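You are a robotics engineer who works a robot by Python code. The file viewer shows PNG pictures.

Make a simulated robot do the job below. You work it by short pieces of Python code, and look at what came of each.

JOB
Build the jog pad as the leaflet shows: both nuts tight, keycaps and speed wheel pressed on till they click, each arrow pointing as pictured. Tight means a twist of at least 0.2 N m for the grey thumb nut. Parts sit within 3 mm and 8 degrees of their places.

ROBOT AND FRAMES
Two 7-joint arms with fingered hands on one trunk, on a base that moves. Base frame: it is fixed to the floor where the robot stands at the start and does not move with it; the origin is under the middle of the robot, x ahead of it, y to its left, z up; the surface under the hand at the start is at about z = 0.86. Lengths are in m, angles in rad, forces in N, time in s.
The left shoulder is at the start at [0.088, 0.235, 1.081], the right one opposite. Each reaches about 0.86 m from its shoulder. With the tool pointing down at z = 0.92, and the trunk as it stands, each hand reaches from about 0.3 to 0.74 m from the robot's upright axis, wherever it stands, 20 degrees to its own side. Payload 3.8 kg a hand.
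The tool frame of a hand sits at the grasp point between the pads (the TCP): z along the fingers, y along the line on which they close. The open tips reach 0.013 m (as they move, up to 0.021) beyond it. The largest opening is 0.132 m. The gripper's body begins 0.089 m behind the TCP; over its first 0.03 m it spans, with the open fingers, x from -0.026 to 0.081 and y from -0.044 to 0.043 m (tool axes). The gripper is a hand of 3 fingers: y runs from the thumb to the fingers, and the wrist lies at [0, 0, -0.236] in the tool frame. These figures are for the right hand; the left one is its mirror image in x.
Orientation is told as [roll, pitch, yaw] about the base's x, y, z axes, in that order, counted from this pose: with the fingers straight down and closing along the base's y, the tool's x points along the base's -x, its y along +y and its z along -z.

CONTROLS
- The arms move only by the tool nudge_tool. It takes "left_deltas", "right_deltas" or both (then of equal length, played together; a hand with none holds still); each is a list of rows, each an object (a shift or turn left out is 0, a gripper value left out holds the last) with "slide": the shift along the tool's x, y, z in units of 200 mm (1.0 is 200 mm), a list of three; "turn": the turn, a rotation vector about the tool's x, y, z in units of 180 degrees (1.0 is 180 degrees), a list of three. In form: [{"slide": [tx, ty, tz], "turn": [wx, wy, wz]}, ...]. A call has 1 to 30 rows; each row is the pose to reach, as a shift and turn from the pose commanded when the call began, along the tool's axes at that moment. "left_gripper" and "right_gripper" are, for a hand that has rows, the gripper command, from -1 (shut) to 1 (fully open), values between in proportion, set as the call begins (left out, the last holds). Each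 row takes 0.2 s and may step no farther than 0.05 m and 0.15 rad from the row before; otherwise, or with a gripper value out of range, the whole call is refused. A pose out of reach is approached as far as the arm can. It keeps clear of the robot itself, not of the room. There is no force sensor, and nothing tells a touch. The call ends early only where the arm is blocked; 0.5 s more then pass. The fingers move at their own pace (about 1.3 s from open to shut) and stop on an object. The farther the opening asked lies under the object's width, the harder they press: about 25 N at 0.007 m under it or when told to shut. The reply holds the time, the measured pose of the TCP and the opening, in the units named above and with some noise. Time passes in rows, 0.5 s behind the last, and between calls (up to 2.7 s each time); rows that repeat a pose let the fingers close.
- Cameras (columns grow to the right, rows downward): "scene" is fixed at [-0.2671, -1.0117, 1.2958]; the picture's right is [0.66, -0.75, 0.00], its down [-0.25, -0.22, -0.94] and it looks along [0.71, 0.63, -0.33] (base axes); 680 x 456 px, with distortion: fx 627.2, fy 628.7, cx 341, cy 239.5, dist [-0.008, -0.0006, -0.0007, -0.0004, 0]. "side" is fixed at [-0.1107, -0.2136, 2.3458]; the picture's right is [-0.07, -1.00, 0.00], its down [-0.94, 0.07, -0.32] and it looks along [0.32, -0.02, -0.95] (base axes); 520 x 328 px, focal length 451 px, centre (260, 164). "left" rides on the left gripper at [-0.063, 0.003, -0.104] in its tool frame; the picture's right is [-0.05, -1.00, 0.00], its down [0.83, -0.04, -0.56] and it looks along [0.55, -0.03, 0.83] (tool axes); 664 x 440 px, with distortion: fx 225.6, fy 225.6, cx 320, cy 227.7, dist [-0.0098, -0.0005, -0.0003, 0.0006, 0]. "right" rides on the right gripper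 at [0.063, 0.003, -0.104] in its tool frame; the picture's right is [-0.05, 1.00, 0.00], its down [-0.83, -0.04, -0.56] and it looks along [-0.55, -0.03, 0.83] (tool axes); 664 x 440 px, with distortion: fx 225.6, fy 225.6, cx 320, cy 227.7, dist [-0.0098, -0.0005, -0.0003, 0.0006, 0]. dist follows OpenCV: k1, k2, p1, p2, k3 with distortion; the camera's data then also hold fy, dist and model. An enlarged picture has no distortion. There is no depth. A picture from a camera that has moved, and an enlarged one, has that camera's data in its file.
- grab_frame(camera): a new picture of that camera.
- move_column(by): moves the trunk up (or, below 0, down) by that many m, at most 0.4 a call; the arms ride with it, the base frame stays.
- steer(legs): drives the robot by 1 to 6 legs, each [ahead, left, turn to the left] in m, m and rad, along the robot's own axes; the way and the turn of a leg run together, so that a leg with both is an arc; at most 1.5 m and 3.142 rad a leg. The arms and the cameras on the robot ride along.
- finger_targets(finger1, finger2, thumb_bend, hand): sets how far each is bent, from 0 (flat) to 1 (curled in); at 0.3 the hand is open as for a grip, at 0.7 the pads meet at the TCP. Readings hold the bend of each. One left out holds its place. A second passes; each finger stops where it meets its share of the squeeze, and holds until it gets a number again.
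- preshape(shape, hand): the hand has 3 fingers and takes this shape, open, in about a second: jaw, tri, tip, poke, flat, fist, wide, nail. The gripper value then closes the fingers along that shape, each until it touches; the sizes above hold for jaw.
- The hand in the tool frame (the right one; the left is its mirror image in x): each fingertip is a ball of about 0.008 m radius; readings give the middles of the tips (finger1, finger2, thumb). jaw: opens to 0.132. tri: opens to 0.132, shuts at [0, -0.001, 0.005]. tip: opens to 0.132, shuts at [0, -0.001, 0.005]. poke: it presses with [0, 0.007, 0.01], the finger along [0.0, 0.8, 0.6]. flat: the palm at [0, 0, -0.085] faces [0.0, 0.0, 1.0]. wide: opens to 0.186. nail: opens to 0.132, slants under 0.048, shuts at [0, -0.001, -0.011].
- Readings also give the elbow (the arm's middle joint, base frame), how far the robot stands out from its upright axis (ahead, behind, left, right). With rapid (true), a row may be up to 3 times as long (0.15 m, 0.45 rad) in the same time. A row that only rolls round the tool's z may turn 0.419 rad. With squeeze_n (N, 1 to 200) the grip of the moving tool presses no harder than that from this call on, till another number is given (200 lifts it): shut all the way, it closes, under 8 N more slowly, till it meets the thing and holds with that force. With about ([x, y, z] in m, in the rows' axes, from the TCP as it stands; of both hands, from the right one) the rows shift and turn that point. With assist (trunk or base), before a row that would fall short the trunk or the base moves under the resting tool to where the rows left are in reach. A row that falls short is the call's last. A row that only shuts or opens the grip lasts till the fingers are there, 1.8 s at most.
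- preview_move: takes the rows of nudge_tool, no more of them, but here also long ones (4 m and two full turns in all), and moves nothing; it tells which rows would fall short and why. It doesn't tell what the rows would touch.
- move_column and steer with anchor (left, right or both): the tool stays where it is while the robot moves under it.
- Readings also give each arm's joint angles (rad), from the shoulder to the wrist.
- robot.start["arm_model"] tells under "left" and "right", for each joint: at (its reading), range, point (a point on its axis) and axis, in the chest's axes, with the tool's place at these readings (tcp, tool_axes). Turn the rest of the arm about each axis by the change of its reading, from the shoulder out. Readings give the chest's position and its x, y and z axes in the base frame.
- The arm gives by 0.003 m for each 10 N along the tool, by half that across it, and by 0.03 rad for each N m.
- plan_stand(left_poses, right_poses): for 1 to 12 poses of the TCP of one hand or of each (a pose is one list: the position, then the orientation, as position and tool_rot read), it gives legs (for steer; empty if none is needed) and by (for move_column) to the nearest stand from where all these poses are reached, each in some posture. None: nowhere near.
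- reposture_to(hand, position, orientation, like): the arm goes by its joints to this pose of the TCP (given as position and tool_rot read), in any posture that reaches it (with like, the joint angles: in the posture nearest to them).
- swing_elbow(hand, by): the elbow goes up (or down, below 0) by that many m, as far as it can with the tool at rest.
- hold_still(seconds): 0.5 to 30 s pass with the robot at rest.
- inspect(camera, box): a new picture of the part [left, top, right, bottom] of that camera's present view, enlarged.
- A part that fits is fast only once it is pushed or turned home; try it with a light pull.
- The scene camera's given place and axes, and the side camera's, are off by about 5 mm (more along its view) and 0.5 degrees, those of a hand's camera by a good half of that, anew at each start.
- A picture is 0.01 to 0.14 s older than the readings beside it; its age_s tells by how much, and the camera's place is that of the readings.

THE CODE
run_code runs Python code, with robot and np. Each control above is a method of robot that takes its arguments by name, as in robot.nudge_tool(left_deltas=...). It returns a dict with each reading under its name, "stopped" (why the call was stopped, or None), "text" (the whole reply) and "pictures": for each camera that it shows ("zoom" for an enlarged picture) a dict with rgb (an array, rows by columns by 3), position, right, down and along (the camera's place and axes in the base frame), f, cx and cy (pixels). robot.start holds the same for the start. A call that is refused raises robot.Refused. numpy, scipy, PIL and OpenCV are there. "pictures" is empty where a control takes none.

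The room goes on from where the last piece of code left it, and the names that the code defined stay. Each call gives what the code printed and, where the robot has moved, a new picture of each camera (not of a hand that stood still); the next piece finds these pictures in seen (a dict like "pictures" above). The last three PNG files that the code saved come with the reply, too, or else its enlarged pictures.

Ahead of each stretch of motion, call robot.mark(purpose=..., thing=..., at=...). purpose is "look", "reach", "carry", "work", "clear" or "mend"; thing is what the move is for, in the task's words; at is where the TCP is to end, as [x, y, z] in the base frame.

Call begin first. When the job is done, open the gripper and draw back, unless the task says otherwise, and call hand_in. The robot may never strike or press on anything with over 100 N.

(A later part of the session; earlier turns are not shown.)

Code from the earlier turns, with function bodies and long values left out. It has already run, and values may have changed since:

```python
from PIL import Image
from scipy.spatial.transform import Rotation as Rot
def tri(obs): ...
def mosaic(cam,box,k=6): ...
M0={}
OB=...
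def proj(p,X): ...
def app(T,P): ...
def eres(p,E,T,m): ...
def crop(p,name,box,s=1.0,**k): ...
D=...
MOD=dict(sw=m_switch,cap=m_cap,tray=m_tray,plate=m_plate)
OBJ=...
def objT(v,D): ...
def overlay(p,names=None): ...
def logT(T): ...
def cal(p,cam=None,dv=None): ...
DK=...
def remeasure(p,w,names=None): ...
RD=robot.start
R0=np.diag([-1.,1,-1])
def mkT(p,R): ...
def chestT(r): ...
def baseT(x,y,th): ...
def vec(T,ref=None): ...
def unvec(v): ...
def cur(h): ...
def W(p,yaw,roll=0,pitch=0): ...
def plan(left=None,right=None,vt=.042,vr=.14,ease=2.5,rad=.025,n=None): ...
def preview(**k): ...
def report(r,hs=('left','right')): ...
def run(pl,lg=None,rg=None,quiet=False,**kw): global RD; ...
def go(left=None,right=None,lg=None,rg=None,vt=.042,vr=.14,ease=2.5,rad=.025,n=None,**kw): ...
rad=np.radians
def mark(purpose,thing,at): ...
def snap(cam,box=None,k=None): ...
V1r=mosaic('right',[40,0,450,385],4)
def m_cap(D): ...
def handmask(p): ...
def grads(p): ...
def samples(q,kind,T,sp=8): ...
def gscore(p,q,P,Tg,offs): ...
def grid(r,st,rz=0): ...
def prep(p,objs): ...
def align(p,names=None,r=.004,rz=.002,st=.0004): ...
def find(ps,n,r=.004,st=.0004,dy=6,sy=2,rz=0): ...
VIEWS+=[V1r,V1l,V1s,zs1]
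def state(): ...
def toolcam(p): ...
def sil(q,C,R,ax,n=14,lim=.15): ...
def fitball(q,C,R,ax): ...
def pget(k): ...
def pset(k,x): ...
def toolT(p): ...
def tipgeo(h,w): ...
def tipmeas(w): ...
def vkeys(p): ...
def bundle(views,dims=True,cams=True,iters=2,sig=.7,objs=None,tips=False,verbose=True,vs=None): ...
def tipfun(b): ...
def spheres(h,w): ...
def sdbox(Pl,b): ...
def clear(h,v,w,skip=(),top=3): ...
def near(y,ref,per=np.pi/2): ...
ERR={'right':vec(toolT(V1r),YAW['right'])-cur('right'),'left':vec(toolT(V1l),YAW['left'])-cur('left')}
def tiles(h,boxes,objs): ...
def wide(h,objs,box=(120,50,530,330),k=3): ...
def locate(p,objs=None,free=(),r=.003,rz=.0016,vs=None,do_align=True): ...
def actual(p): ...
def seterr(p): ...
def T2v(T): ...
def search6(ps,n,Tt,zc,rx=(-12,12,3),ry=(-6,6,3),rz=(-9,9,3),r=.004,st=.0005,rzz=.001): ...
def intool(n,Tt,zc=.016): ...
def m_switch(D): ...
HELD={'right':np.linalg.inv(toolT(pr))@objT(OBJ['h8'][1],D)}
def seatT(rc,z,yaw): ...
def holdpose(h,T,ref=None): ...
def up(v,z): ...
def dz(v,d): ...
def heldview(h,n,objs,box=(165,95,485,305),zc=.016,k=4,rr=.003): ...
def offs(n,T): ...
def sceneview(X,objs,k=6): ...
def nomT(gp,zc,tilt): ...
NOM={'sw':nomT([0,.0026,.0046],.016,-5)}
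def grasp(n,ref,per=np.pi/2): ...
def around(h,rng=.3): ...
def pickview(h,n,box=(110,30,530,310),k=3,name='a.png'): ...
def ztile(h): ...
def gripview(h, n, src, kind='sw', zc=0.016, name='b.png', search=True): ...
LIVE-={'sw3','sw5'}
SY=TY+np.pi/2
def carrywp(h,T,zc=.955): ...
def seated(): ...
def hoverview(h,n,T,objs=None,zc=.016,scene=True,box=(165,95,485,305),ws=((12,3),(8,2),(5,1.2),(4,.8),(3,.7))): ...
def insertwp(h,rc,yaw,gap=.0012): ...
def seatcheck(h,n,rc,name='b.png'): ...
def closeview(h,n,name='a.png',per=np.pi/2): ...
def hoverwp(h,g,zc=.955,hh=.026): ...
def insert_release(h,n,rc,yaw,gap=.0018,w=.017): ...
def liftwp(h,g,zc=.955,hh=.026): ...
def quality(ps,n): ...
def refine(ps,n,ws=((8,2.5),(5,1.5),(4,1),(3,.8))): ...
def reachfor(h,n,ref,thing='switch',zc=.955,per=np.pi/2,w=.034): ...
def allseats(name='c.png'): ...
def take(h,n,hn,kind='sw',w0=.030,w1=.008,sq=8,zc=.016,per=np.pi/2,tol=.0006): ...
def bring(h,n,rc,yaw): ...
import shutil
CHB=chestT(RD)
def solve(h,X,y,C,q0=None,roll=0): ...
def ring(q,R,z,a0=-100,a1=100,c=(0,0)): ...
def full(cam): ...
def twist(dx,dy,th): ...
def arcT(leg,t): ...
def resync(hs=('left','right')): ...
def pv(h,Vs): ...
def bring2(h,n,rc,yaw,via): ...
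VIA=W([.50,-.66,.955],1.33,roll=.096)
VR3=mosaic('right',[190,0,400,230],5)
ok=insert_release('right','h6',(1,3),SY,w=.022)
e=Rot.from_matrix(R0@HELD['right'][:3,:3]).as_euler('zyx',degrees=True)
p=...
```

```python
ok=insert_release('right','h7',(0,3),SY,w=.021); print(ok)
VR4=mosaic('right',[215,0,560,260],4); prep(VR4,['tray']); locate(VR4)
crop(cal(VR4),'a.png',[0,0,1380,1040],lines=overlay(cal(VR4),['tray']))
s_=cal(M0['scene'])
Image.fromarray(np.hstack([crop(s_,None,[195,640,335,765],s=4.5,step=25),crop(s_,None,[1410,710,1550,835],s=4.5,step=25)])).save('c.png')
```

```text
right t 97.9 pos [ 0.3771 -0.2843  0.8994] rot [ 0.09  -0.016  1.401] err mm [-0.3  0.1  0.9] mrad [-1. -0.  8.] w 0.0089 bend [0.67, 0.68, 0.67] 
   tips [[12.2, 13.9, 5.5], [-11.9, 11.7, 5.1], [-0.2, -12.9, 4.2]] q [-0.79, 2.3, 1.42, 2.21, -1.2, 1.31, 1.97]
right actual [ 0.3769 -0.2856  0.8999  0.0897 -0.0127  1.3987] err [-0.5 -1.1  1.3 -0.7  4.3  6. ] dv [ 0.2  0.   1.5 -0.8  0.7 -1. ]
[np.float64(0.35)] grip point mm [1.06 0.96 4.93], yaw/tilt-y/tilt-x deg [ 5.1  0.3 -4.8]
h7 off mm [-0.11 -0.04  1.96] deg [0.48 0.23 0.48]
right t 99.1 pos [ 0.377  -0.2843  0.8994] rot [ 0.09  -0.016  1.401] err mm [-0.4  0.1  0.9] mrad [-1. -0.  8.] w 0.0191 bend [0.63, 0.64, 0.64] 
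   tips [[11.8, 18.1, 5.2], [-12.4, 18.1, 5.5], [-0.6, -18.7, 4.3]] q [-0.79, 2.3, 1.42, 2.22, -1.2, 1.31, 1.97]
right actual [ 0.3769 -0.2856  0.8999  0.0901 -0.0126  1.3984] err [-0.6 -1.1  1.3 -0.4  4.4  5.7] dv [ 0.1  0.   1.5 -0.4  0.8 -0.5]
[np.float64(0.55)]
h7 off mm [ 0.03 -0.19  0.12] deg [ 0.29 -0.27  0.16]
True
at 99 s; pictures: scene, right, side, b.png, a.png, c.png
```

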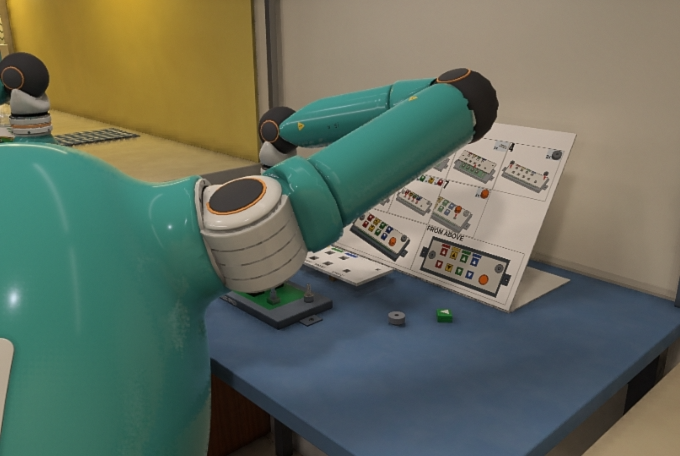

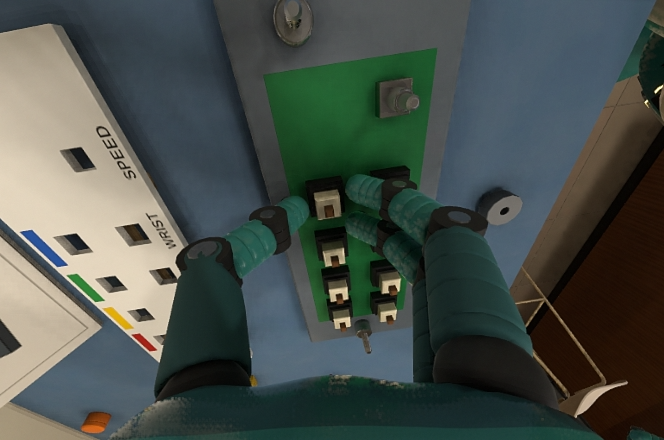

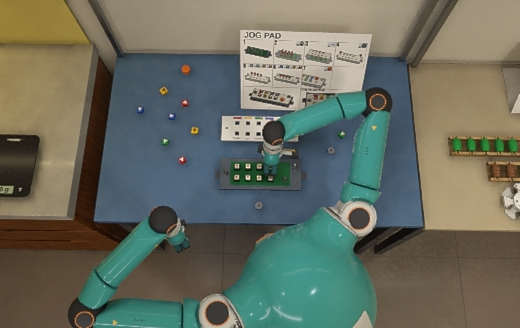

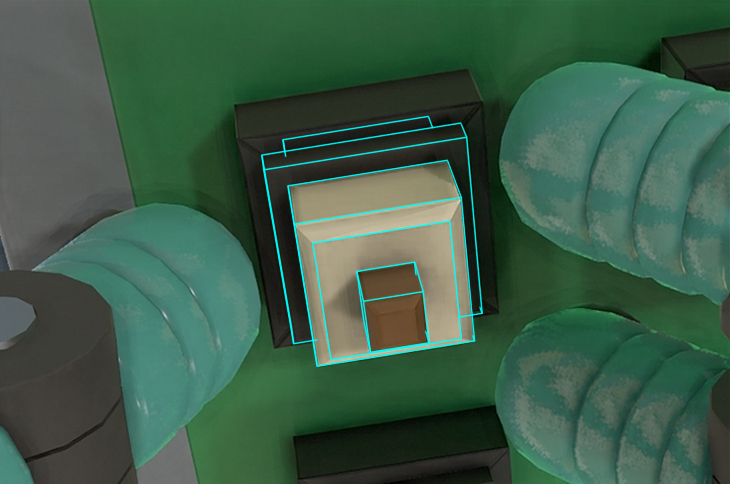

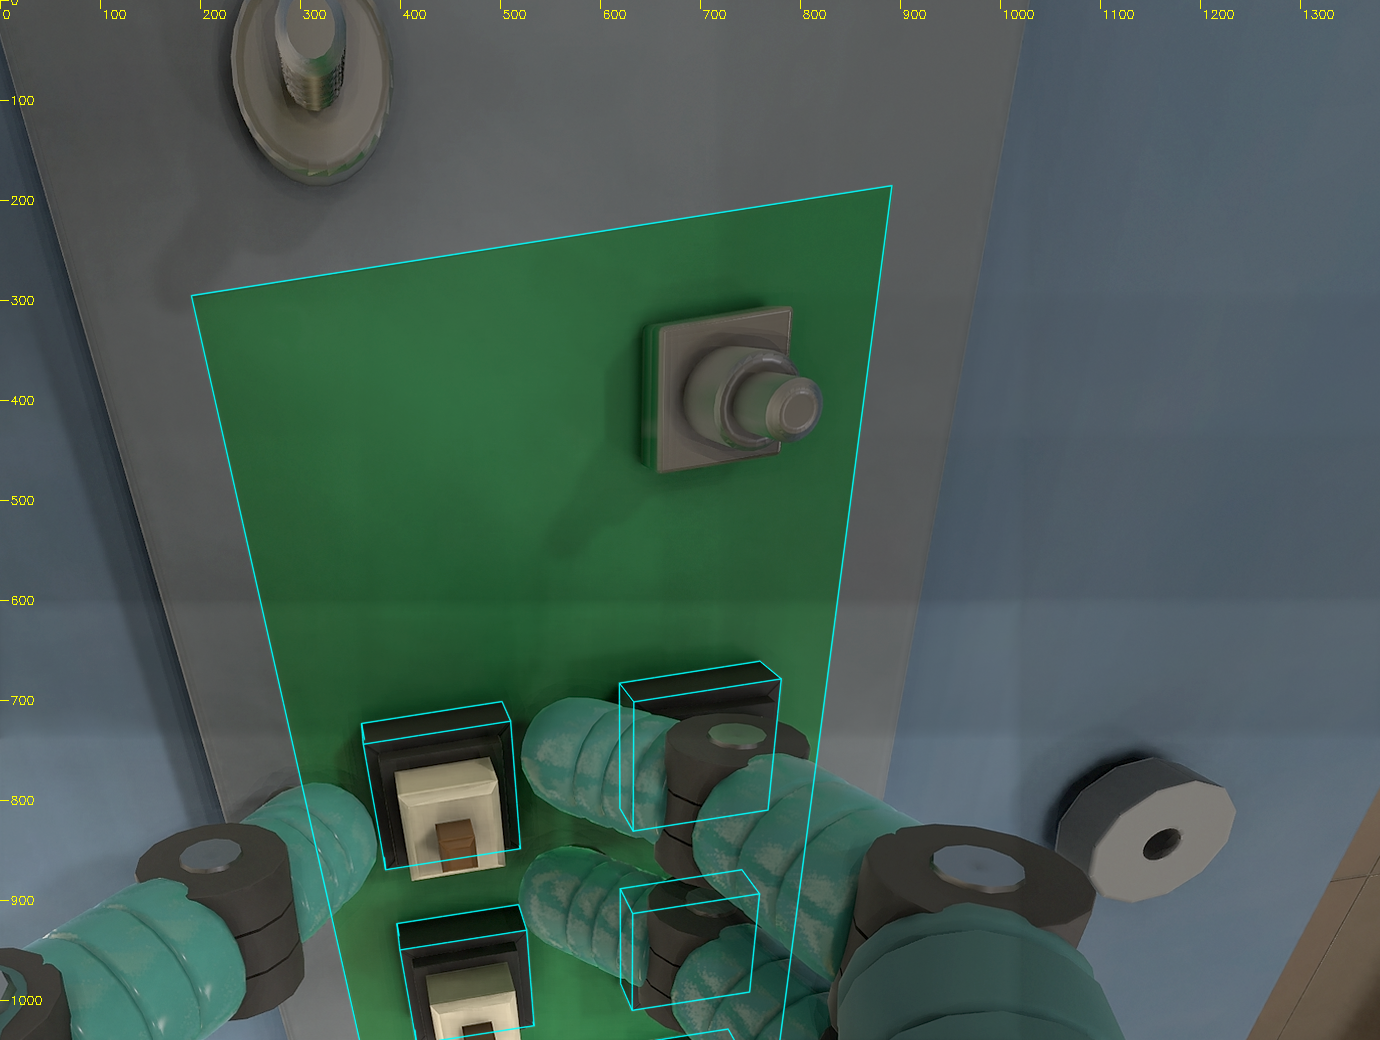

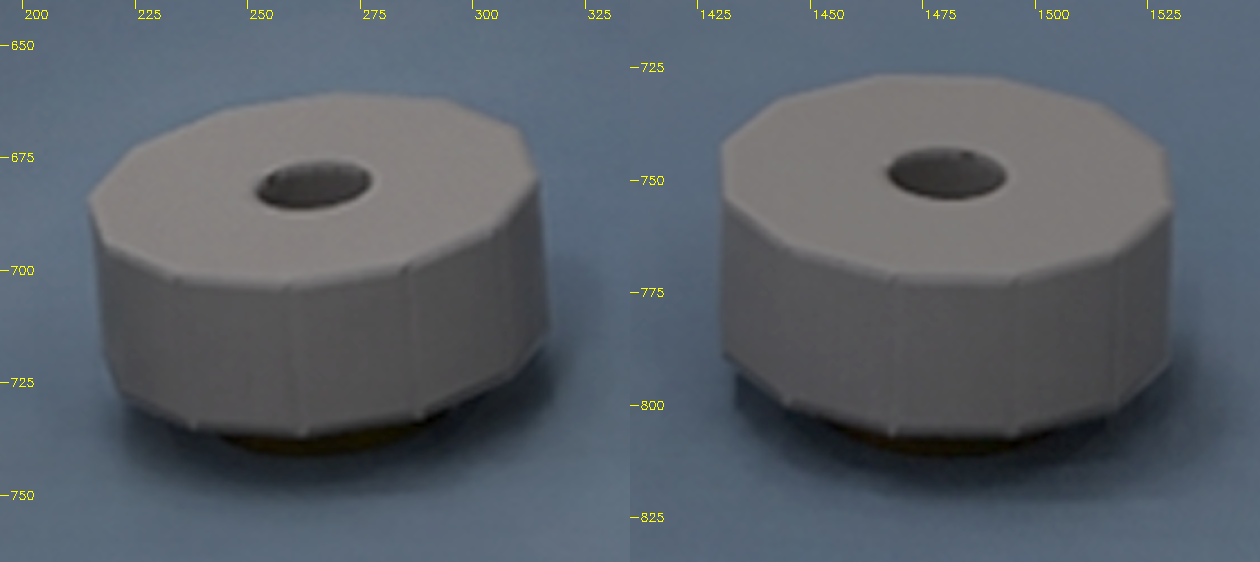

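```python
def occluded(Pl,ol,boxes,eps=1.5e-4):
    d=ol-Pl; occ=np.zeros(len(Pl),bool); d=np.where(np.abs(d)<1e-9,1e-9,d)
    for cx,cy,z0,z1,hx,hy in boxes:
        if hy<0:
            px,py=Pl[:,0]-cx,Pl[:,1]-cy; a=d[:,0]**2+d[:,1]**2; b=px*d[:,0]+py*d[:,1]; c=px*px+py*py-(hx-eps)**2; ds=b*b-a*c; sq=np.sqrt(np.maximum(ds,0))
            u1=(z0+eps-Pl[:,2])/d[:,2];u2=(z1-eps-Pl[:,2])/d[:,2]
            tn=np.maximum((-b-sq)/a,np.minimum(u1,u2)); tf=np.minimum((-b+sq)/a,np.maximum(u1,u2)); occ|=(ds>0)&(tn<tf)&(tf>0)&(tn<1); continue
        lo=np.array([cx-hx,cy-hy,z0])+eps; hi=np.array([cx+hx,cy+hy,z1])-eps
        t1=(lo-Pl)/d;t2=(hi-Pl)/d; tn=np.minimum(t1,t2).max(1);tf=np.maximum(t1,t2).min(1); occ|=(tn<tf)&(tf>0)&(tn<1)
    return occ
def sdbox(Pl,b):
    cx,cy,z0,z1,hx,hy=b
    if hy<0: q=np.stack([np.hypot(Pl[:,0]-cx,Pl[:,1]-cy)-hx,np.abs(Pl[:,2]-(z0+z1)/2)-(z1-z0)/2],1)
    else: q=np.abs(Pl-[cx,cy,(z0+z1)/2])-[hx,hy,(z1-z0)/2]
    return np.linalg.norm(np.maximum(q,0),axis=1)+np.minimum(q.max(1),0)
def poly(r,z,n,c=(0,0),fit=False):
    t=np.arange(n+1)*2*np.pi/n; r=r*(1+(np.pi/n)**2/3) if fit else r
    P=np.stack([c[0]+r*np.cos(t),c[1]+r*np.sin(t),np.full(n+1,z)],1); return [[P[i],P[i+1]] for i in range(n)]
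D.update(nr=.0122,nz0=.004,nz1=.014,nh=.0031,wr=.013,wz=.015,wz2=.017,wr2=.0115)
def m_nut(D): return poly(D['nr'],D['nz1'],12)+poly(D['nr'],D['nz0'],12)+poly(D['nh'],D['nz1'],10,fit=True),[(0,0,D['nz0'],D['nz1'],D['nr']*.966,-1),(0,0,0,D['nz0'],.008,-1)]
def m_wheel(D): return poly(D['wr'],0,20,fit=True)+poly(D['wr'],D['wz'],20,fit=True)+poly(D['wr2'],D['wz2'],20,fit=True),[(0,0,0,D['wz'],D['wr']*.99,-1),(0,0,0,D['wz2'],D['wr2']*.99,-1)]
MOD.update(nut=m_nut,wheel=m_wheel); DK.update(nut=['nr','nz0','nz1','nh'],wheel=['wr','wz','wz2','wr2'])
for n in('nutA','nutB'):
    X,e=tri([(cal(M0[c]),*OB[c][n]) for c in('right','scene','side')]); OBJ[n]=['nut',np.r_[X[:2],0,0]]; print(n,X,e)
vs_={'nutA':[M0['scene'],M0['right'],M0['side'],V1r,VR4],'nutB':[M0['scene'],M0['right'],M0['side'],V1r]}
for n,vs in vs_.items():
    print(find(vs,n,r=.001,st=.0002,dy=15,sy=2))
    for v in vs: v['objs']=list(dict.fromkeys(v['objs']+[n]))
VIEWS+=[VR3,VR4]
for w,sg in((5,1.2),(3,.7),(3,.7)):
    for v in VIEWS: remeasure(v,w,[n for n in v['objs'] if n[:3]=='nut'])
    sdv=bundle(VIEWS,sig=sg,tips=True)
state(); TY=OBJ['tray'][1][3]; SY=TY+np.pi/2
for n in('tray','plate','nutA','nutB'): print(n,OBJ[n][1])
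TT=objT(OBJ['tray'][1],D); STUD={'L':(0,.117),'R':(.024,-.117),'S':(-.02,-.083)}
def studlines(q,zt=.0455):
    E=[]
    for k in'LR': E+=poly(.008,.027,24,STUD[k])+poly(.003,zt-.001,16,STUD[k])+poly(.002,zt,16,STUD[k])
    E+=poly(.005,.035,16,STUD['S'])+poly(.003,.044,16,STUD['S'])+poly(.0018,.045,16,STUD['S'])
    return [tuple(a) for a in proj(q,app(TT,np.array(E)))]
s_=cal(M0['scene'])
Image.fromarray(np.vstack([crop(s_,None,[680,535,1010,700],s=4,step=0,lines=studlines(s_)),np.hstack([crop(s_,None,[330,345,440,480],s=4,step=0,lines=studlines(s_)),crop(s_,None,[200,630,420,765],s=4,step=0,lines=overlay(s_,['nutA']))])])).save('a.png')
q=cal(VR3); crop(q,'b.png',[0,0,1050,750],lines=studlines(q),step=0)
zw=snap('scene',[300,193,340,221]); crop(zw,'c.png',[0,0,680,455],step=50)
```

```text
nutA [ 0.248  -0.2366  0.8749] [0.00011899746024107554, 7.115301541384316e-05, 0.00010172885867210672]
nutB [ 0.4259 -0.5028  0.8749] [0.00040847177379953556, 7.595580670482211e-05, 0.00041717223938064453]
(array([ 0.0006, -0.0004,  0.    , -0.2269]), np.float64(1.1206515744186867))
(array([-0.0004,  0.0002,  0.    , -0.0873]), np.float64(1.154663608426437))
median res px 0.316 14027
median res px 0.3 14114
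median res px 0.296 14120
{'zt': 861.37, 'sl': 6.88, 'sf': 8.93, 'sc': 7.08, 'ss': 2.46, 'sz1': 7.96, 'sz2': 11.11, 'sz3': 18.7, 'sz4': 25.19, 'ch': 10.96, 'cz': 11.46, 'ct': 7.64, 'cb': 6.1, 'cw': 7.14, 'tz': 16.02, 'kz': 23.91, 'ko': 10.93, 'ki': 7.1, 'kx': 20.04, 'ky0': 80.0, 'kp': 38.05, 'px': 42.04, 'py0': -101.19, 'py1': 102.96, 'lx': 46.05, 'ly': 134.18, 'lt': 5.45, 'lh': 7.72, 'lky0': 80.09, 'hs': 5.82, 'hb': 3.57, 'hLy': 117.06, 'hRx': 24.02, 'hRy': -117.1, 'hSy': -83.12, 'ca': 13.27, 'Rf': 7.45, 'Rt': 8.38, 'sc2': 5.77, 'sz5': 20.05, 'ss2': 1.6, 'sz6': 26.0, 'sz0': 0.59, 'nr': 13.03, 'nz0': 3.96, 'nz1': 13.87, 'nh': 3.36, 'wr': 13.0, 'wz': 15.0, 'wz2': 17.0, 'wr2': 11.5}
right [-3.21  3.14 -4.54  3.36 -3.39 -4.05] [0.18 0.16 0.15 1.13 1.02 0.79]
left [-1.12  3.84  2.54  0.2  -1.47 -4.55] [0.2  0.18 0.24 1.26 1.3  1.03]
scene [-6.43 -1.47 -5.79 -0.98  0.9   4.27] [0.81 0.35 0.91 0.16 0.68 0.26]
side [ 0.   -2.4  -0.86  2.95  0.49  0.74] [1.06 1.11 1.12 0.69 0.64 0.69]
right [-0.2 -0.1 -0.8  1.4 -1.4 -0.3]
left [-0.7  0.4 -0.2 -0.3  1.3 -1.4]
right [-0.5  0.6 -0.4  1.  -0.4 -1.2]
left [ 0.9  0.5  0.2 -0.1 -0.8 -0.3]
right [-0.2 -0.8  0.8 -0.2  0.4  0.5]
right [ 0.3  0.1  0.9  0.3 -0.6 -0.8]
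tray [ 0.3585 -0.2505  0.     -0.0921]
plate [ 0.5235 -0.2607  0.0217 -0.0922]
nutA [ 0.248  -0.2368 -0.     -0.2179]
nutB [ 0.426  -0.503   0.     -0.1058]
at 99 s; pictures: a.png, b.png, c.png
```

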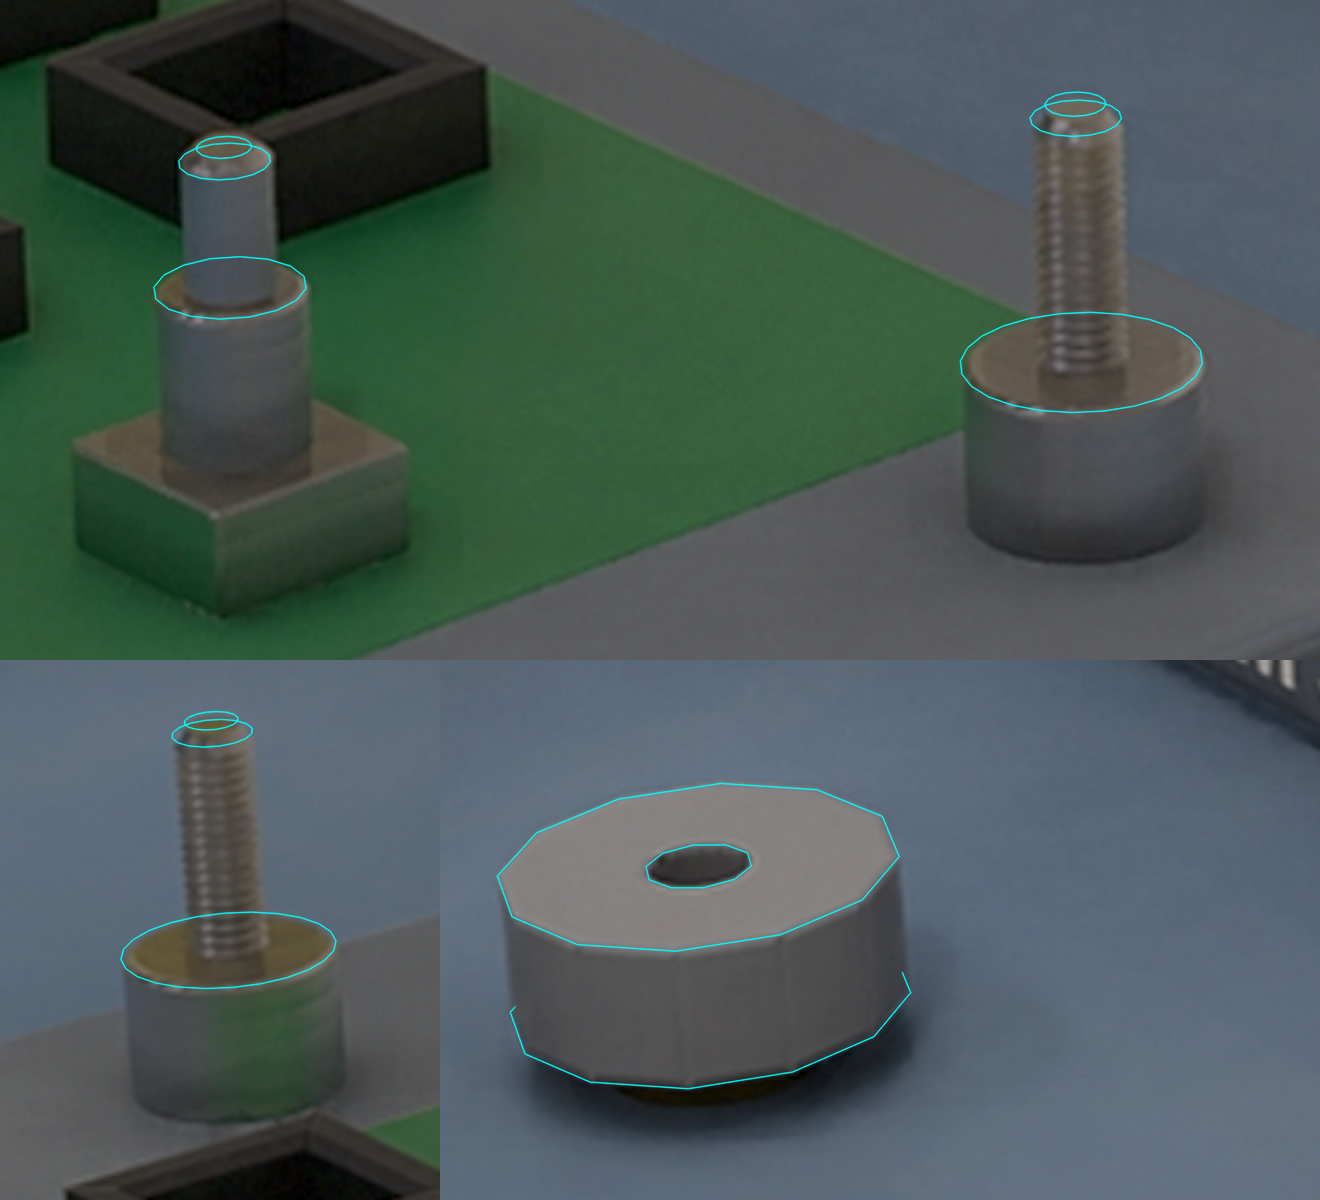

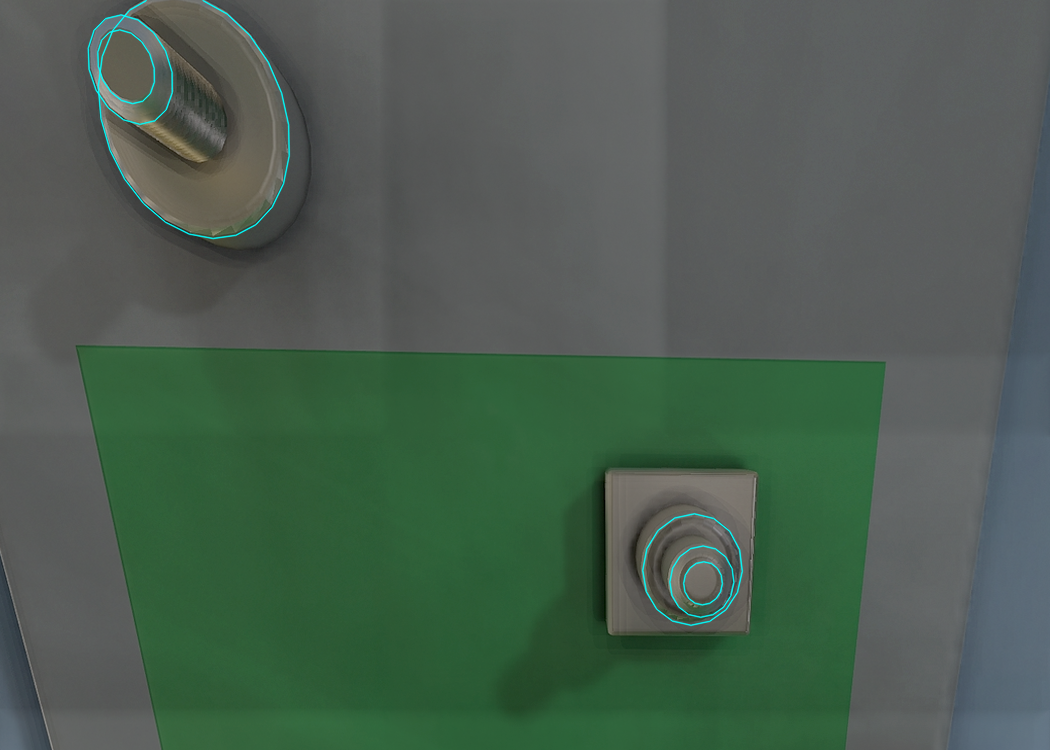

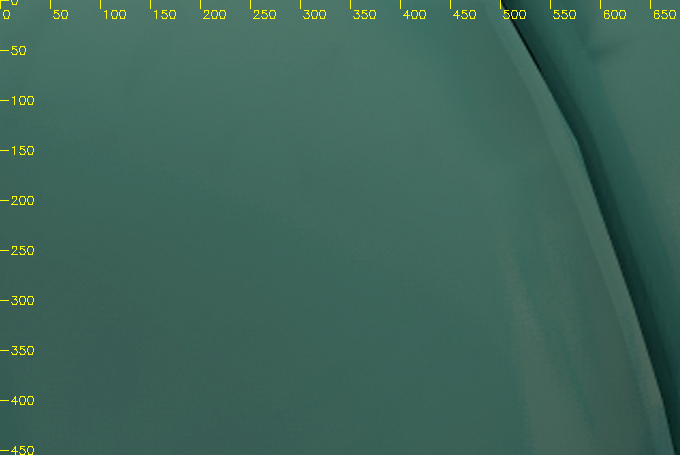

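```python
TT=objT(OBJ['tray'][1],D)
def stud(k,z): return app(objT(OBJ['tray'][1],D),[*STUD[k],z])
qr0=np.array([-0.81,2.26,1.42,2.09,-1.18,1.44,1.18])
T_=[([*OBJ['plate'][1][:2],.885],SY),([*OBJ['nutA'][1][:2],.875],SY),(stud('L',.045),SY),(stud('R',.045),SY),([*OBJ['nutB'][1][:2],.875],SY),([*OBJ['gr2'][1][:2],.875],.7)]
for st in[(-.06,.05,-.1),(-.07,.03,-.05),(-.08,.0,0),(-.08,.02,0.05),(-.05,.07,-.15),(-.1,-.02,.05),(-.08,.04,0)]:
    C=baseT(*st)@CHB; o=[solve('right',X,y,C,qr0) for X,y in T_]; q,e=solve('left',stud('L',.045),0,C)
    print(st,[(float(q[1].round(2)),float(q[3].round(2)),float(e.round(3))) for q,e in o],q.round(2),e.round(3))
r=robot.plan_stand(right_poses=[[*map(float,X),0,0,float(y)] for X,y in T_]); print(r['text'])
```

```text
(-0.06, 0.05, -0.1) [(2.51, 1.32, 0.085), (2.13, 2.37, 0.0), (2.51, 1.92, 0.046), (2.16, 1.72, 0.0), (2.3, 1.11, 0.0), (2.51, 0.65, 0.022)] [ 2.1   0.29 -1.17  1.35 -1.56  1.71  0.05] 0.0
(-0.07, 0.03, -0.05) [(2.51, 1.39, 0.062), (2.14, 2.38, 0.0), (2.51, 1.91, 0.045), (2.13, 1.77, 0.0), (2.24, 1.2, 0.0), (2.51, 0.62, 0.01)] [ 2.1   0.28 -1.16  1.34 -1.57  1.71 -0.01] 0.0
(-0.08, 0.0, 0) [(2.51, 1.4, 0.06), (2.18, 2.4, 0.0), (2.51, 1.9, 0.056), (2.12, 1.82, 0.0), (2.18, 1.3, 0.0), (2.47, 0.68, 0.0)] [ 2.09  0.3  -1.16  1.36 -1.57  1.72 -0.06] 0.0
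(-0.08, 0.02, 0.05) [(2.51, 1.31, 0.103), (2.03, 2.44, 0.0), (2.51, 1.93, 0.002), (2.0, 1.83, 0.0), (2.09, 1.29, 0.0), (2.4, 0.65, 0.0)] [ 2.14  0.17 -1.17  1.21 -1.57  1.7  -0.13] 0.0
(-0.05, 0.07, -0.15) [(2.51, 1.32, 0.096), (2.13, 2.35, 0.0), (2.51, 1.92, 0.046), (2.2, 1.68, 0.0), (2.37, 1.02, 0.0), (2.51, 0.69, 0.034)] [ 2.1   0.29 -1.17  1.36 -1.56  1.71  0.1 ] 0.0
(-0.1, -0.02, 0.05) [(2.51, 1.38, 0.057), (2.2, 2.36, 0.0), (2.51, 1.86, 0.061), (2.12, 1.8, 0.0), (2.16, 1.31, 0.0), (2.44, 0.7, 0.0)] [ 2.1   0.28 -1.16  1.29 -1.58  1.72 -0.16] 0.0
(-0.08, 0.04, 0) [(2.51, 1.33, 0.035), (2.05, 2.39, 0.0), (2.51, 1.9, 0.011), (2.06, 1.75, 0.0), (2.19, 1.16, 0.0), (2.51, 0.51, 0.009)] [ 2.14  0.18 -1.17  1.18 -1.57  1.7  -0.11] 0.0
legs: []
by: 0.0
at 99 s; pictures: scene, side
```

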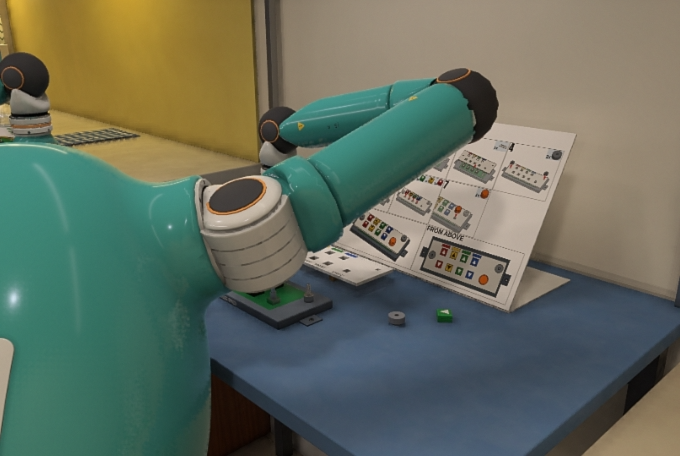

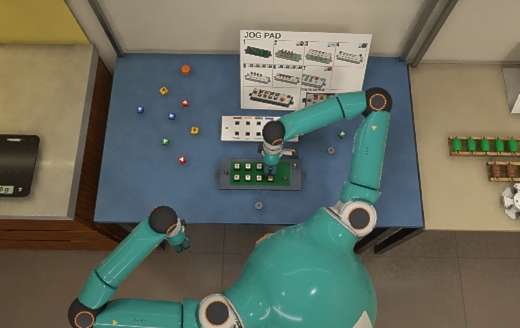

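```python
c=cur('right'); pp=W([*OBJ['plate'][1][:2],.885],SY); pt=W(app(TT,[0,0,.035]),SY)
pv('right',[up(c,.95),up(pp,.95),pp,up(pp,.95),up(pt,.95),pt])
nb=W([*OBJ['nutB'][1][:2],.875],SY); sr=W(stud('R',.045),SY)
pv('right',[up(c,.95),up(nb,.95),nb,up(nb,.95),up(sr,.95),sr])
na=W([*OBJ['nutA'][1][:2],.875],SY); sl=W(stud('L',.045),SY)
pv('right',[up(c,.95),up(na,.95),na]); pv('right',[up(c,.95),up(sl,.95),sl])
for y in(0,.6,1.5,2.2):
    na[5]=y; sl[5]=y; pv('left',[up(na,.95),na]); 
pv('left',[up(sl,.97),sl])
g2=W([*OBJ['gr2'][1][:2],.875],OBJ['gr2'][1][3]); print(np.degrees(OBJ['gr2'][1][3])); pv('right',[up(c,.95),up(g2,.95),g2])
C=chestT(RD)
for h,X in(('right',stud('R',.045)),('left',stud('L',.045)),('right',pp[:3]),('left',na[:3])): print(h,solve(h,X,SY,C))
```

```text
every row is in reach
every row is in reach
right hand would fall short: row 2, 3 (row 2: joint 2 at its end (1 is at the shoulder); short by 0.03 m and 0.035 rad; another posture of the arm reaches the last pose; with assist the robot looks for a place from which the rows are in reach)
right hand would fall short: row 2, 3 (row 2: joint 2 at its end (1 is at the shoulder); short by 0.069 m and 0.07 rad; another posture of the arm reaches the last pose; with assist the robot looks for a place from which the rows are in reach)
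every row is in reach
every row is in reach
every row is in reach
every row is in reach
every row is in reach
127.96548496038216
every row is in reach
right (array([-0.7415,  2.0326,  1.4147,  2.4489, -1.2613,  1.414 ,  1.8942]), np.float64(3.771161438862577e-06))
left (array([ 2.0535,  0.5045, -1.1741,  1.6159, -1.5155,  1.7024,  0.844 ]), np.float64(9.51259574268484e-05))
right (array([-0.8851,  2.4189,  1.3642,  1.7291, -1.2657,  1.3501,  1.5224]), np.float64(1.3723438605041008e-05))
left (array([ 2.0704,  0.3976, -1.2384,  2.0474, -1.5066,  1.6137,  1.3788]), np.float64(0.00014169204392957359))
at 99 s; pictures: scene, side
```

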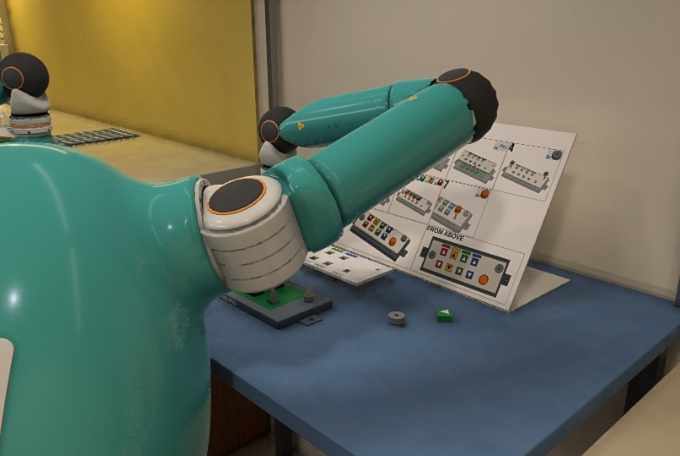

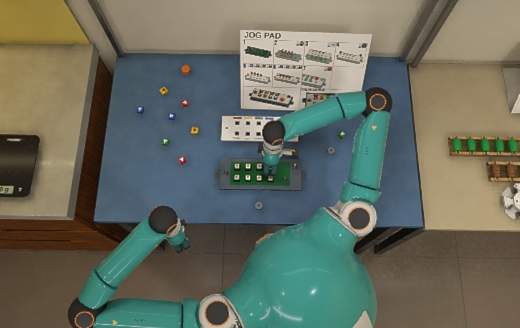

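```python
# plate frame: origin on its top face, x away from the robot; the hand closes across it
Rp=R0@Rot.from_euler('x',rad(-.7)).as_matrix()@Rot.from_euler('z',-np.pi/2).as_matrix()
NOM['plate']=mkT(np.array([0,0,.0045])-Rp@[0,-.0014,-D['lt']/2],Rp)
def pgrasp(): return vec(objT(OBJ['plate'][1],D)@np.linalg.inv(NOM['plate']),SY)
gp=pgrasp(); print(gp,clear('right',gp,.106))
wp=[up(cur('right'),.95),up(gp,.95),dz(gp,.045)]
mark('reach','plate',gp); go(right=wp,ease=3,rad=.03)
LIVE|={'nutA','nutB'}
pr=wide('right',['plate','tray'],box=(170,0,600,345),k=3); locate(pr); seterr(pr); v0=OBJ['plate'][1].copy()
print({n:np.median(np.abs(eres(cal(pr),MOD[OBJ[n][0]](D)[0],objT(OBJ[n][1],D),m))).round(2) for n,m in pr['ms'].items()})
crop(cal(pr),'a.png',[0,0,1290,1035],lines=overlay(cal(pr),['plate','tray']+seated()),step=0)
VL2=wide('left',['tray','re2','ye2','gr1','nutA'],box=(290,190,664,420),k=5); locate(VL2,r=.005,rz=.003); seterr(VL2)
crop(cal(VL2),'b.png',[0,400,900,1100],s=1.3,lines=overlay(cal(VL2),['tray','nutA']+seated()),step=0)
```

```text
[ 0.5234 -0.2621  0.8849  0.0122  0.      1.4786] [(6.9, 'plate/T'), (9.4, 'table'), (57.3, 's02/F')]
right t 101.1 pos [ 0.5232 -0.262   0.9323] rot [ 0.012 -0.001  1.475] err mm [-0.2  0.1  2.4] mrad [ 1. -0. -4.] w 0.0191 bend [0.63, 0.64, 0.64] 
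   tips [[11.8, 19.7, 6.1], [-12.4, 18.1, 5.5], [-0.6, -18.7, 4.3]] q [-0.8, 2.4, 1.4, 1.69, -1.2, 1.46, 1.49]
right actual [ 0.5231 -0.2634  0.9321  0.0098  0.0002  1.4745] err [-0.2 -1.2  2.2 -2.4  0.2 -4.2] dv [-0.6  0.4  0.2 -0.6 -0.9 -1.4]
{'plate': np.float64(0.25), 'tray': np.float64(0.35)}
left actual [0.1459 0.0125 0.9805 0.0023 0.003  1.9356] err [-0.9 -3.5  1.2  0.3  0.   3.6] dv [ 0.5  1.   1.2 -1.6 -0.4 -1.7]
at 101 s; pictures: scene, right, side, a.png, b.png
```

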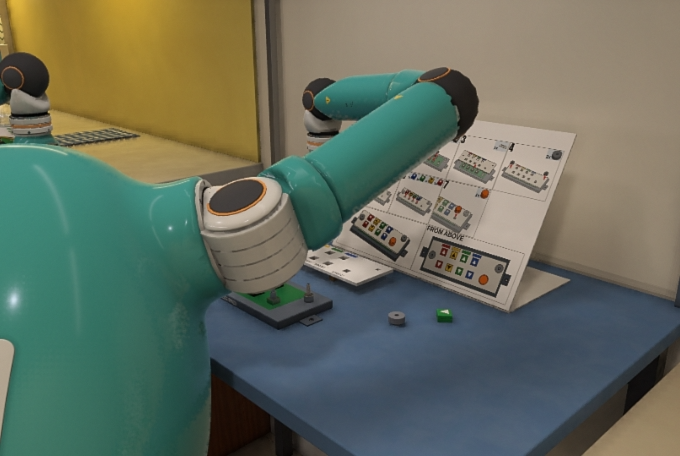

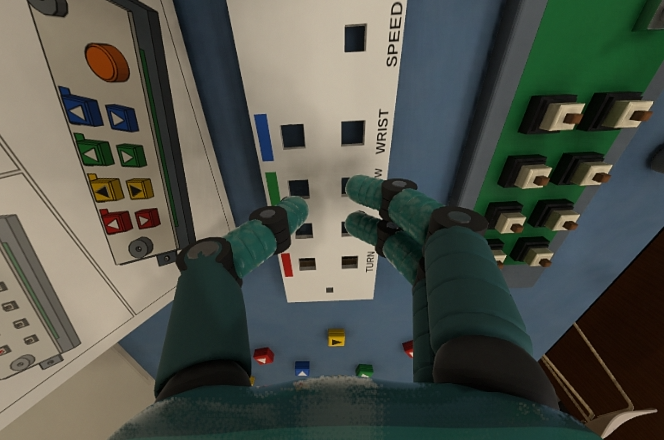

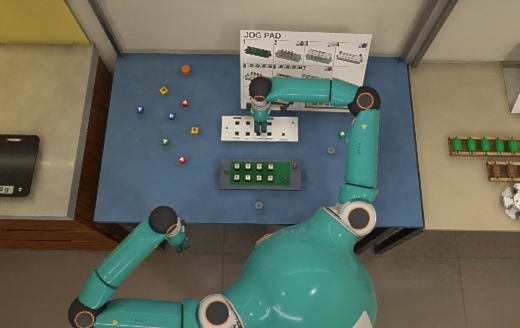

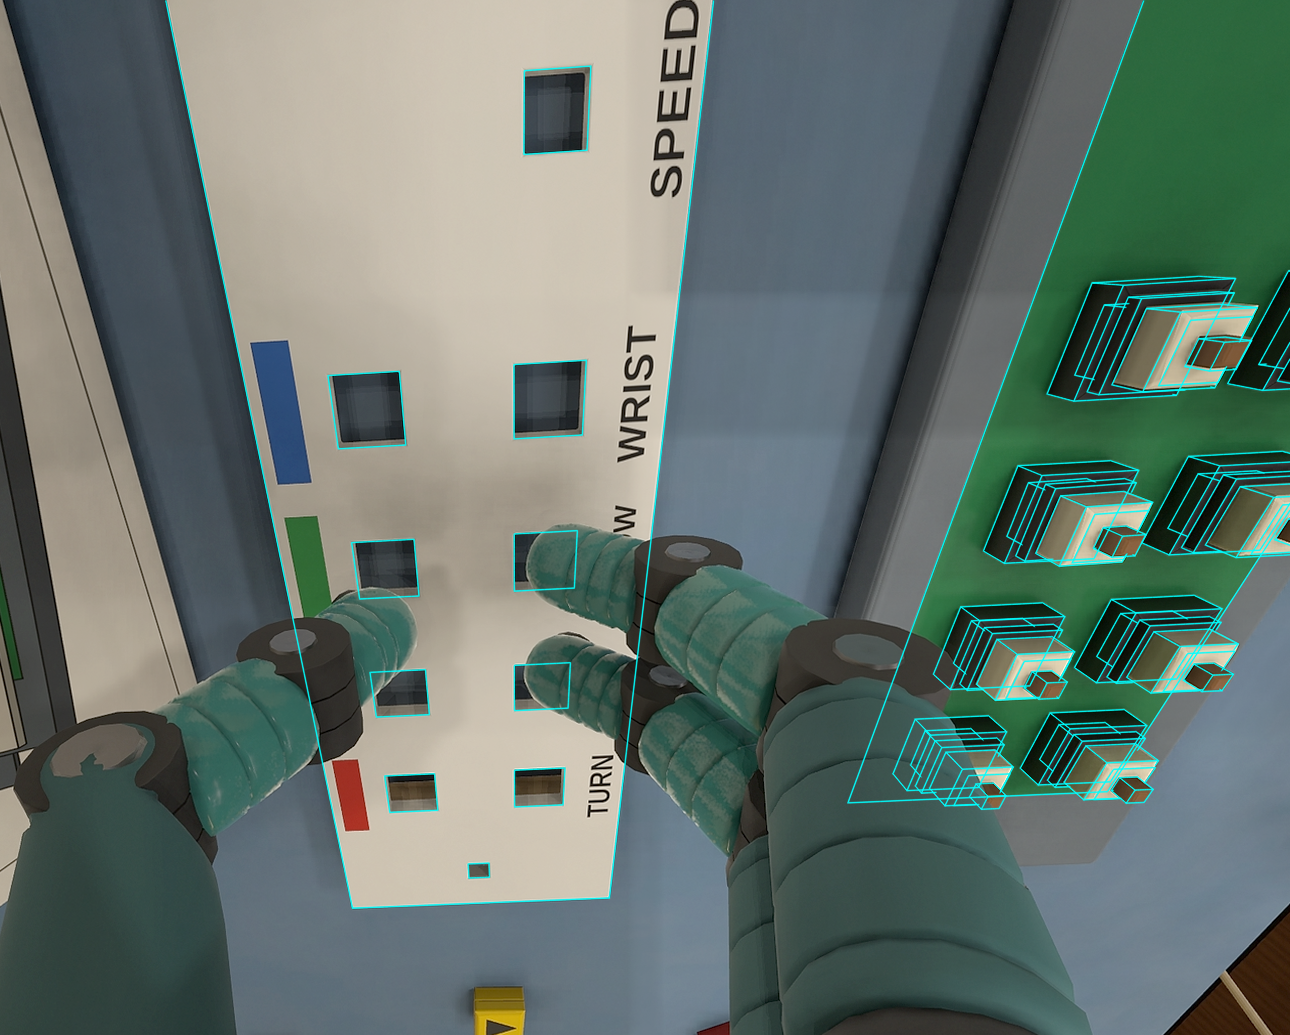

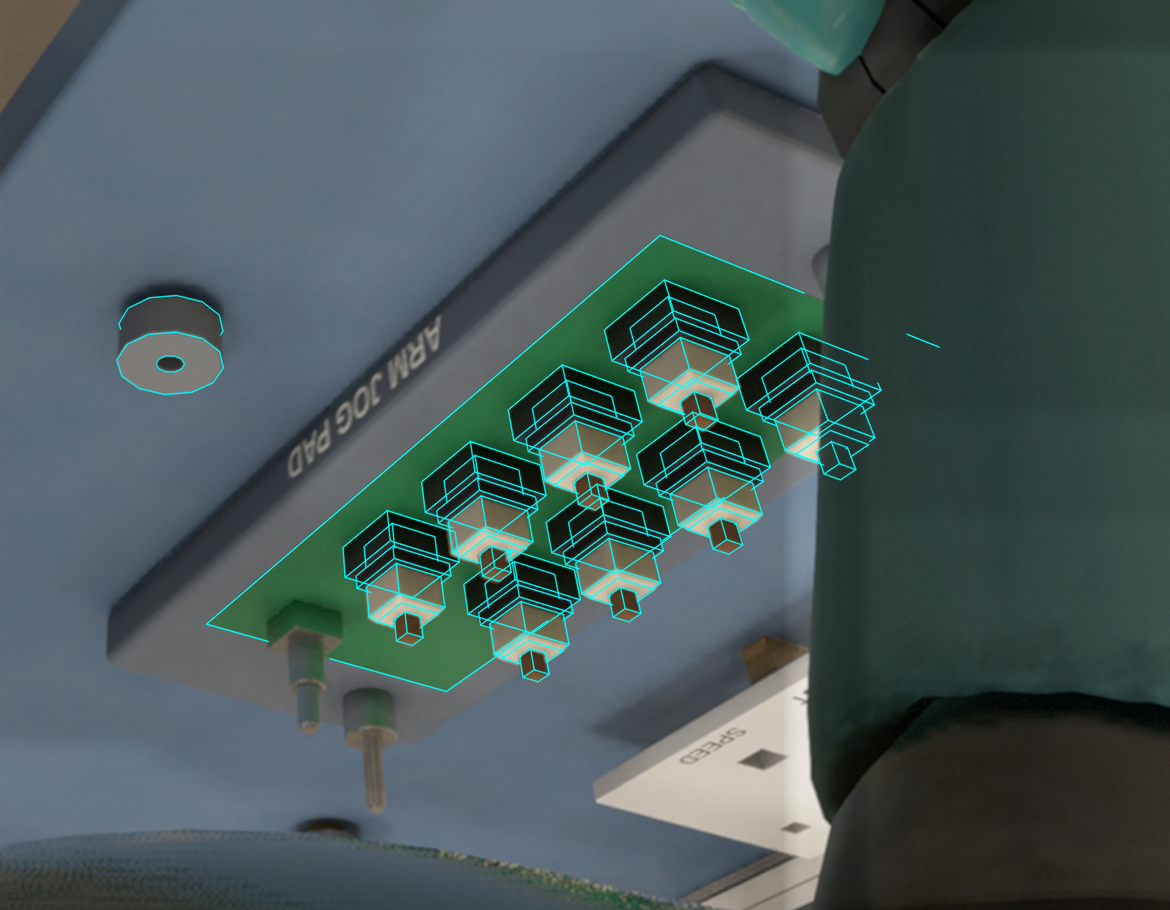

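```python
gp=pgrasp(); e=ERR['right']*[.8,.8,.5,.7,.7,.8]
go(right=[gp-e],rg=.106,vt=.008,ease=2)
def plateview(): 
    p=wide('right',['plate','tray'],box=(170,30,600,320),k=3); locate(p); seterr(p); return p
pr=plateview(); d=logT(np.linalg.inv(toolT(pr))@unvec(gp)); print('to grasp',(d*1e3).round(1))
crop(cal(pr),'a.png',[0,0,1290,870],lines=overlay(cal(pr),['plate','tray']),step=0)
```

```text
right t 103.0 pos [ 0.5239 -0.2624  0.8852] rot [0.011 0.001 1.484] err mm [ 0.3 -1.2  1.4] mrad [-1. -3.  2.] w 0.1037 bend [0.38, 0.38, 0.39] 
   tips [[11.3, 60.6, 4.9], [-12.7, 60.9, 5.2], [-0.2, -61.6, 3.6]] q [-0.87, 2.41, 1.36, 1.72, -1.25, 1.36, 1.5]
right actual [ 0.5235 -0.2636  0.886   0.0083  0.0012  1.4827] err [-0.1 -2.4  2.2 -5.6  1.4  0.7] dv [ 0.5  0.6  1.3  0.7 -0.  -1.3]
to grasp [-1.4  0.2  1.1 -3.9 -1.3  4. ]
at 103 s; pictures: scene, right, side, a.png
```

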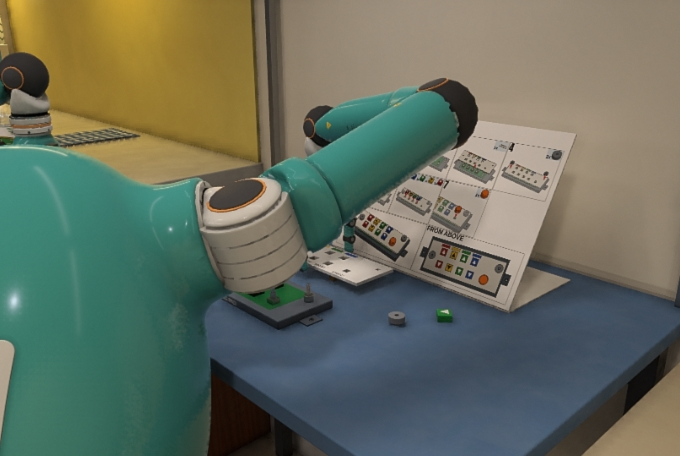

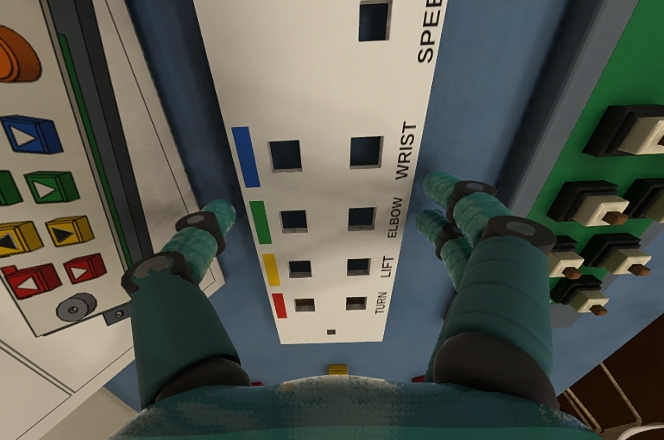

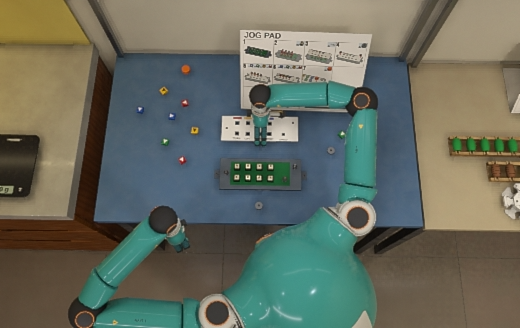

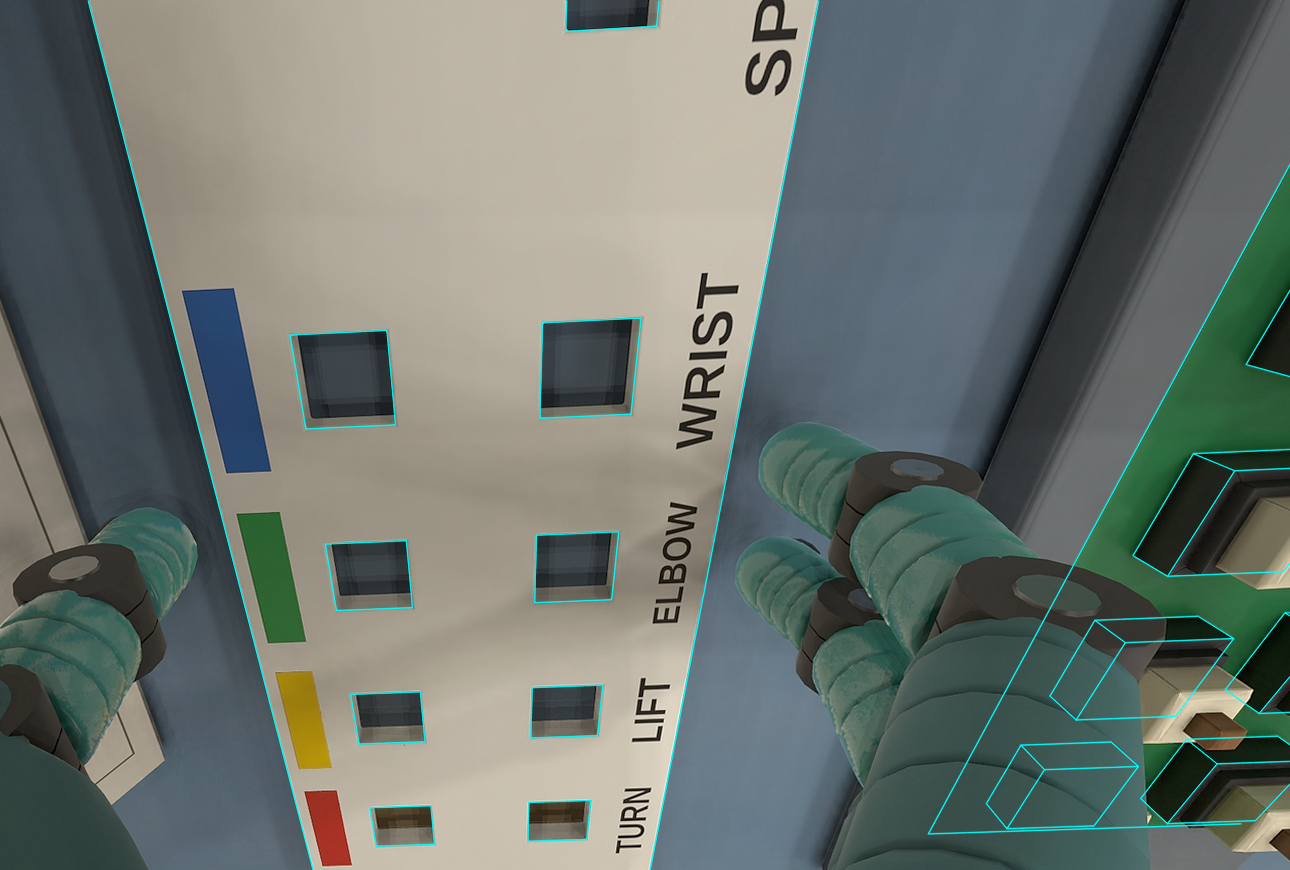

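```python
a=cur('right')+(gp-actual(pr))*[1,1,1,1,1,1]+[0,0,-.0005,0,0,0]
go(right=[a],n=1,quiet=True)
go(right=[a],rg=.088,n=1,squeeze_n=20)
OBJ['hp']=['plate',np.r_[OBJ['plate'][1],0,0]]
pr=wide('right',['tray'],box=(170,30,600,320),k=3); locate(pr,r=.002); seterr(pr)
print(refine([pr],'hp',ws=((10,2),(6,1.2),(4,.8),(3,.7)))); offs('hp',objT(OBJ['plate'][1],D))
HELD['right']=np.linalg.inv(toolT(pr))@objT(OBJ['hp'][1],D); print('vs nominal',(logT(HELD['right']@np.linalg.inv(NOM['plate']))*1e3).round(1))
tips=np.array(RD['right_fingertips']); print('tips in plate frame',(app(np.linalg.inv(HELD['right']),tips)*1e3).round(1))
crop(cal(pr),'a.png',[0,0,1290,870],lines=overlay(cal(pr),['hp','tray']),step=0)
```

```text
right t 105.0 pos [ 0.5231 -0.2599  0.8836] rot [0.011 0.001 1.484] err mm [-0.4 -0.2  1.5] mrad [-3. -7.  6.] w 0.0862 bend [0.44, 0.44, 0.44] 
   tips [[12.3, 50.5, 5.9], [-11.8, 51.1, 5.7], [-0.1, -54.2, 3.8]] q [-0.87, 2.42, 1.36, 1.72, -1.25, 1.35, 1.51]
right actual [ 0.5226 -0.2612  0.8837  0.0094  0.0014  1.4828] err [-0.9 -1.5  1.6 -8.4  2.8  4.9] dv [ 0.4 -0.8 -0.2  0.7  0.6 -0.2]
(array([0.    , 0.    , 0.0001, 0.0006, 0.0011, 0.0024]), [np.float64(0.32)])
hp off mm [ 0.34  0.08 -0.45] deg [ 0.01  0.01 -0.  ]
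vs nominal [ 0.8 -1.2 -0.7 -3.  -1.7  4.2]
tips in plate frame [[-51.7 -13.2  -4.3]
 [-52.4  10.9  -4.2]
 [ 53.   -0.3  -3.2]]
at 105 s; pictures: scene, right, side, a.png
```

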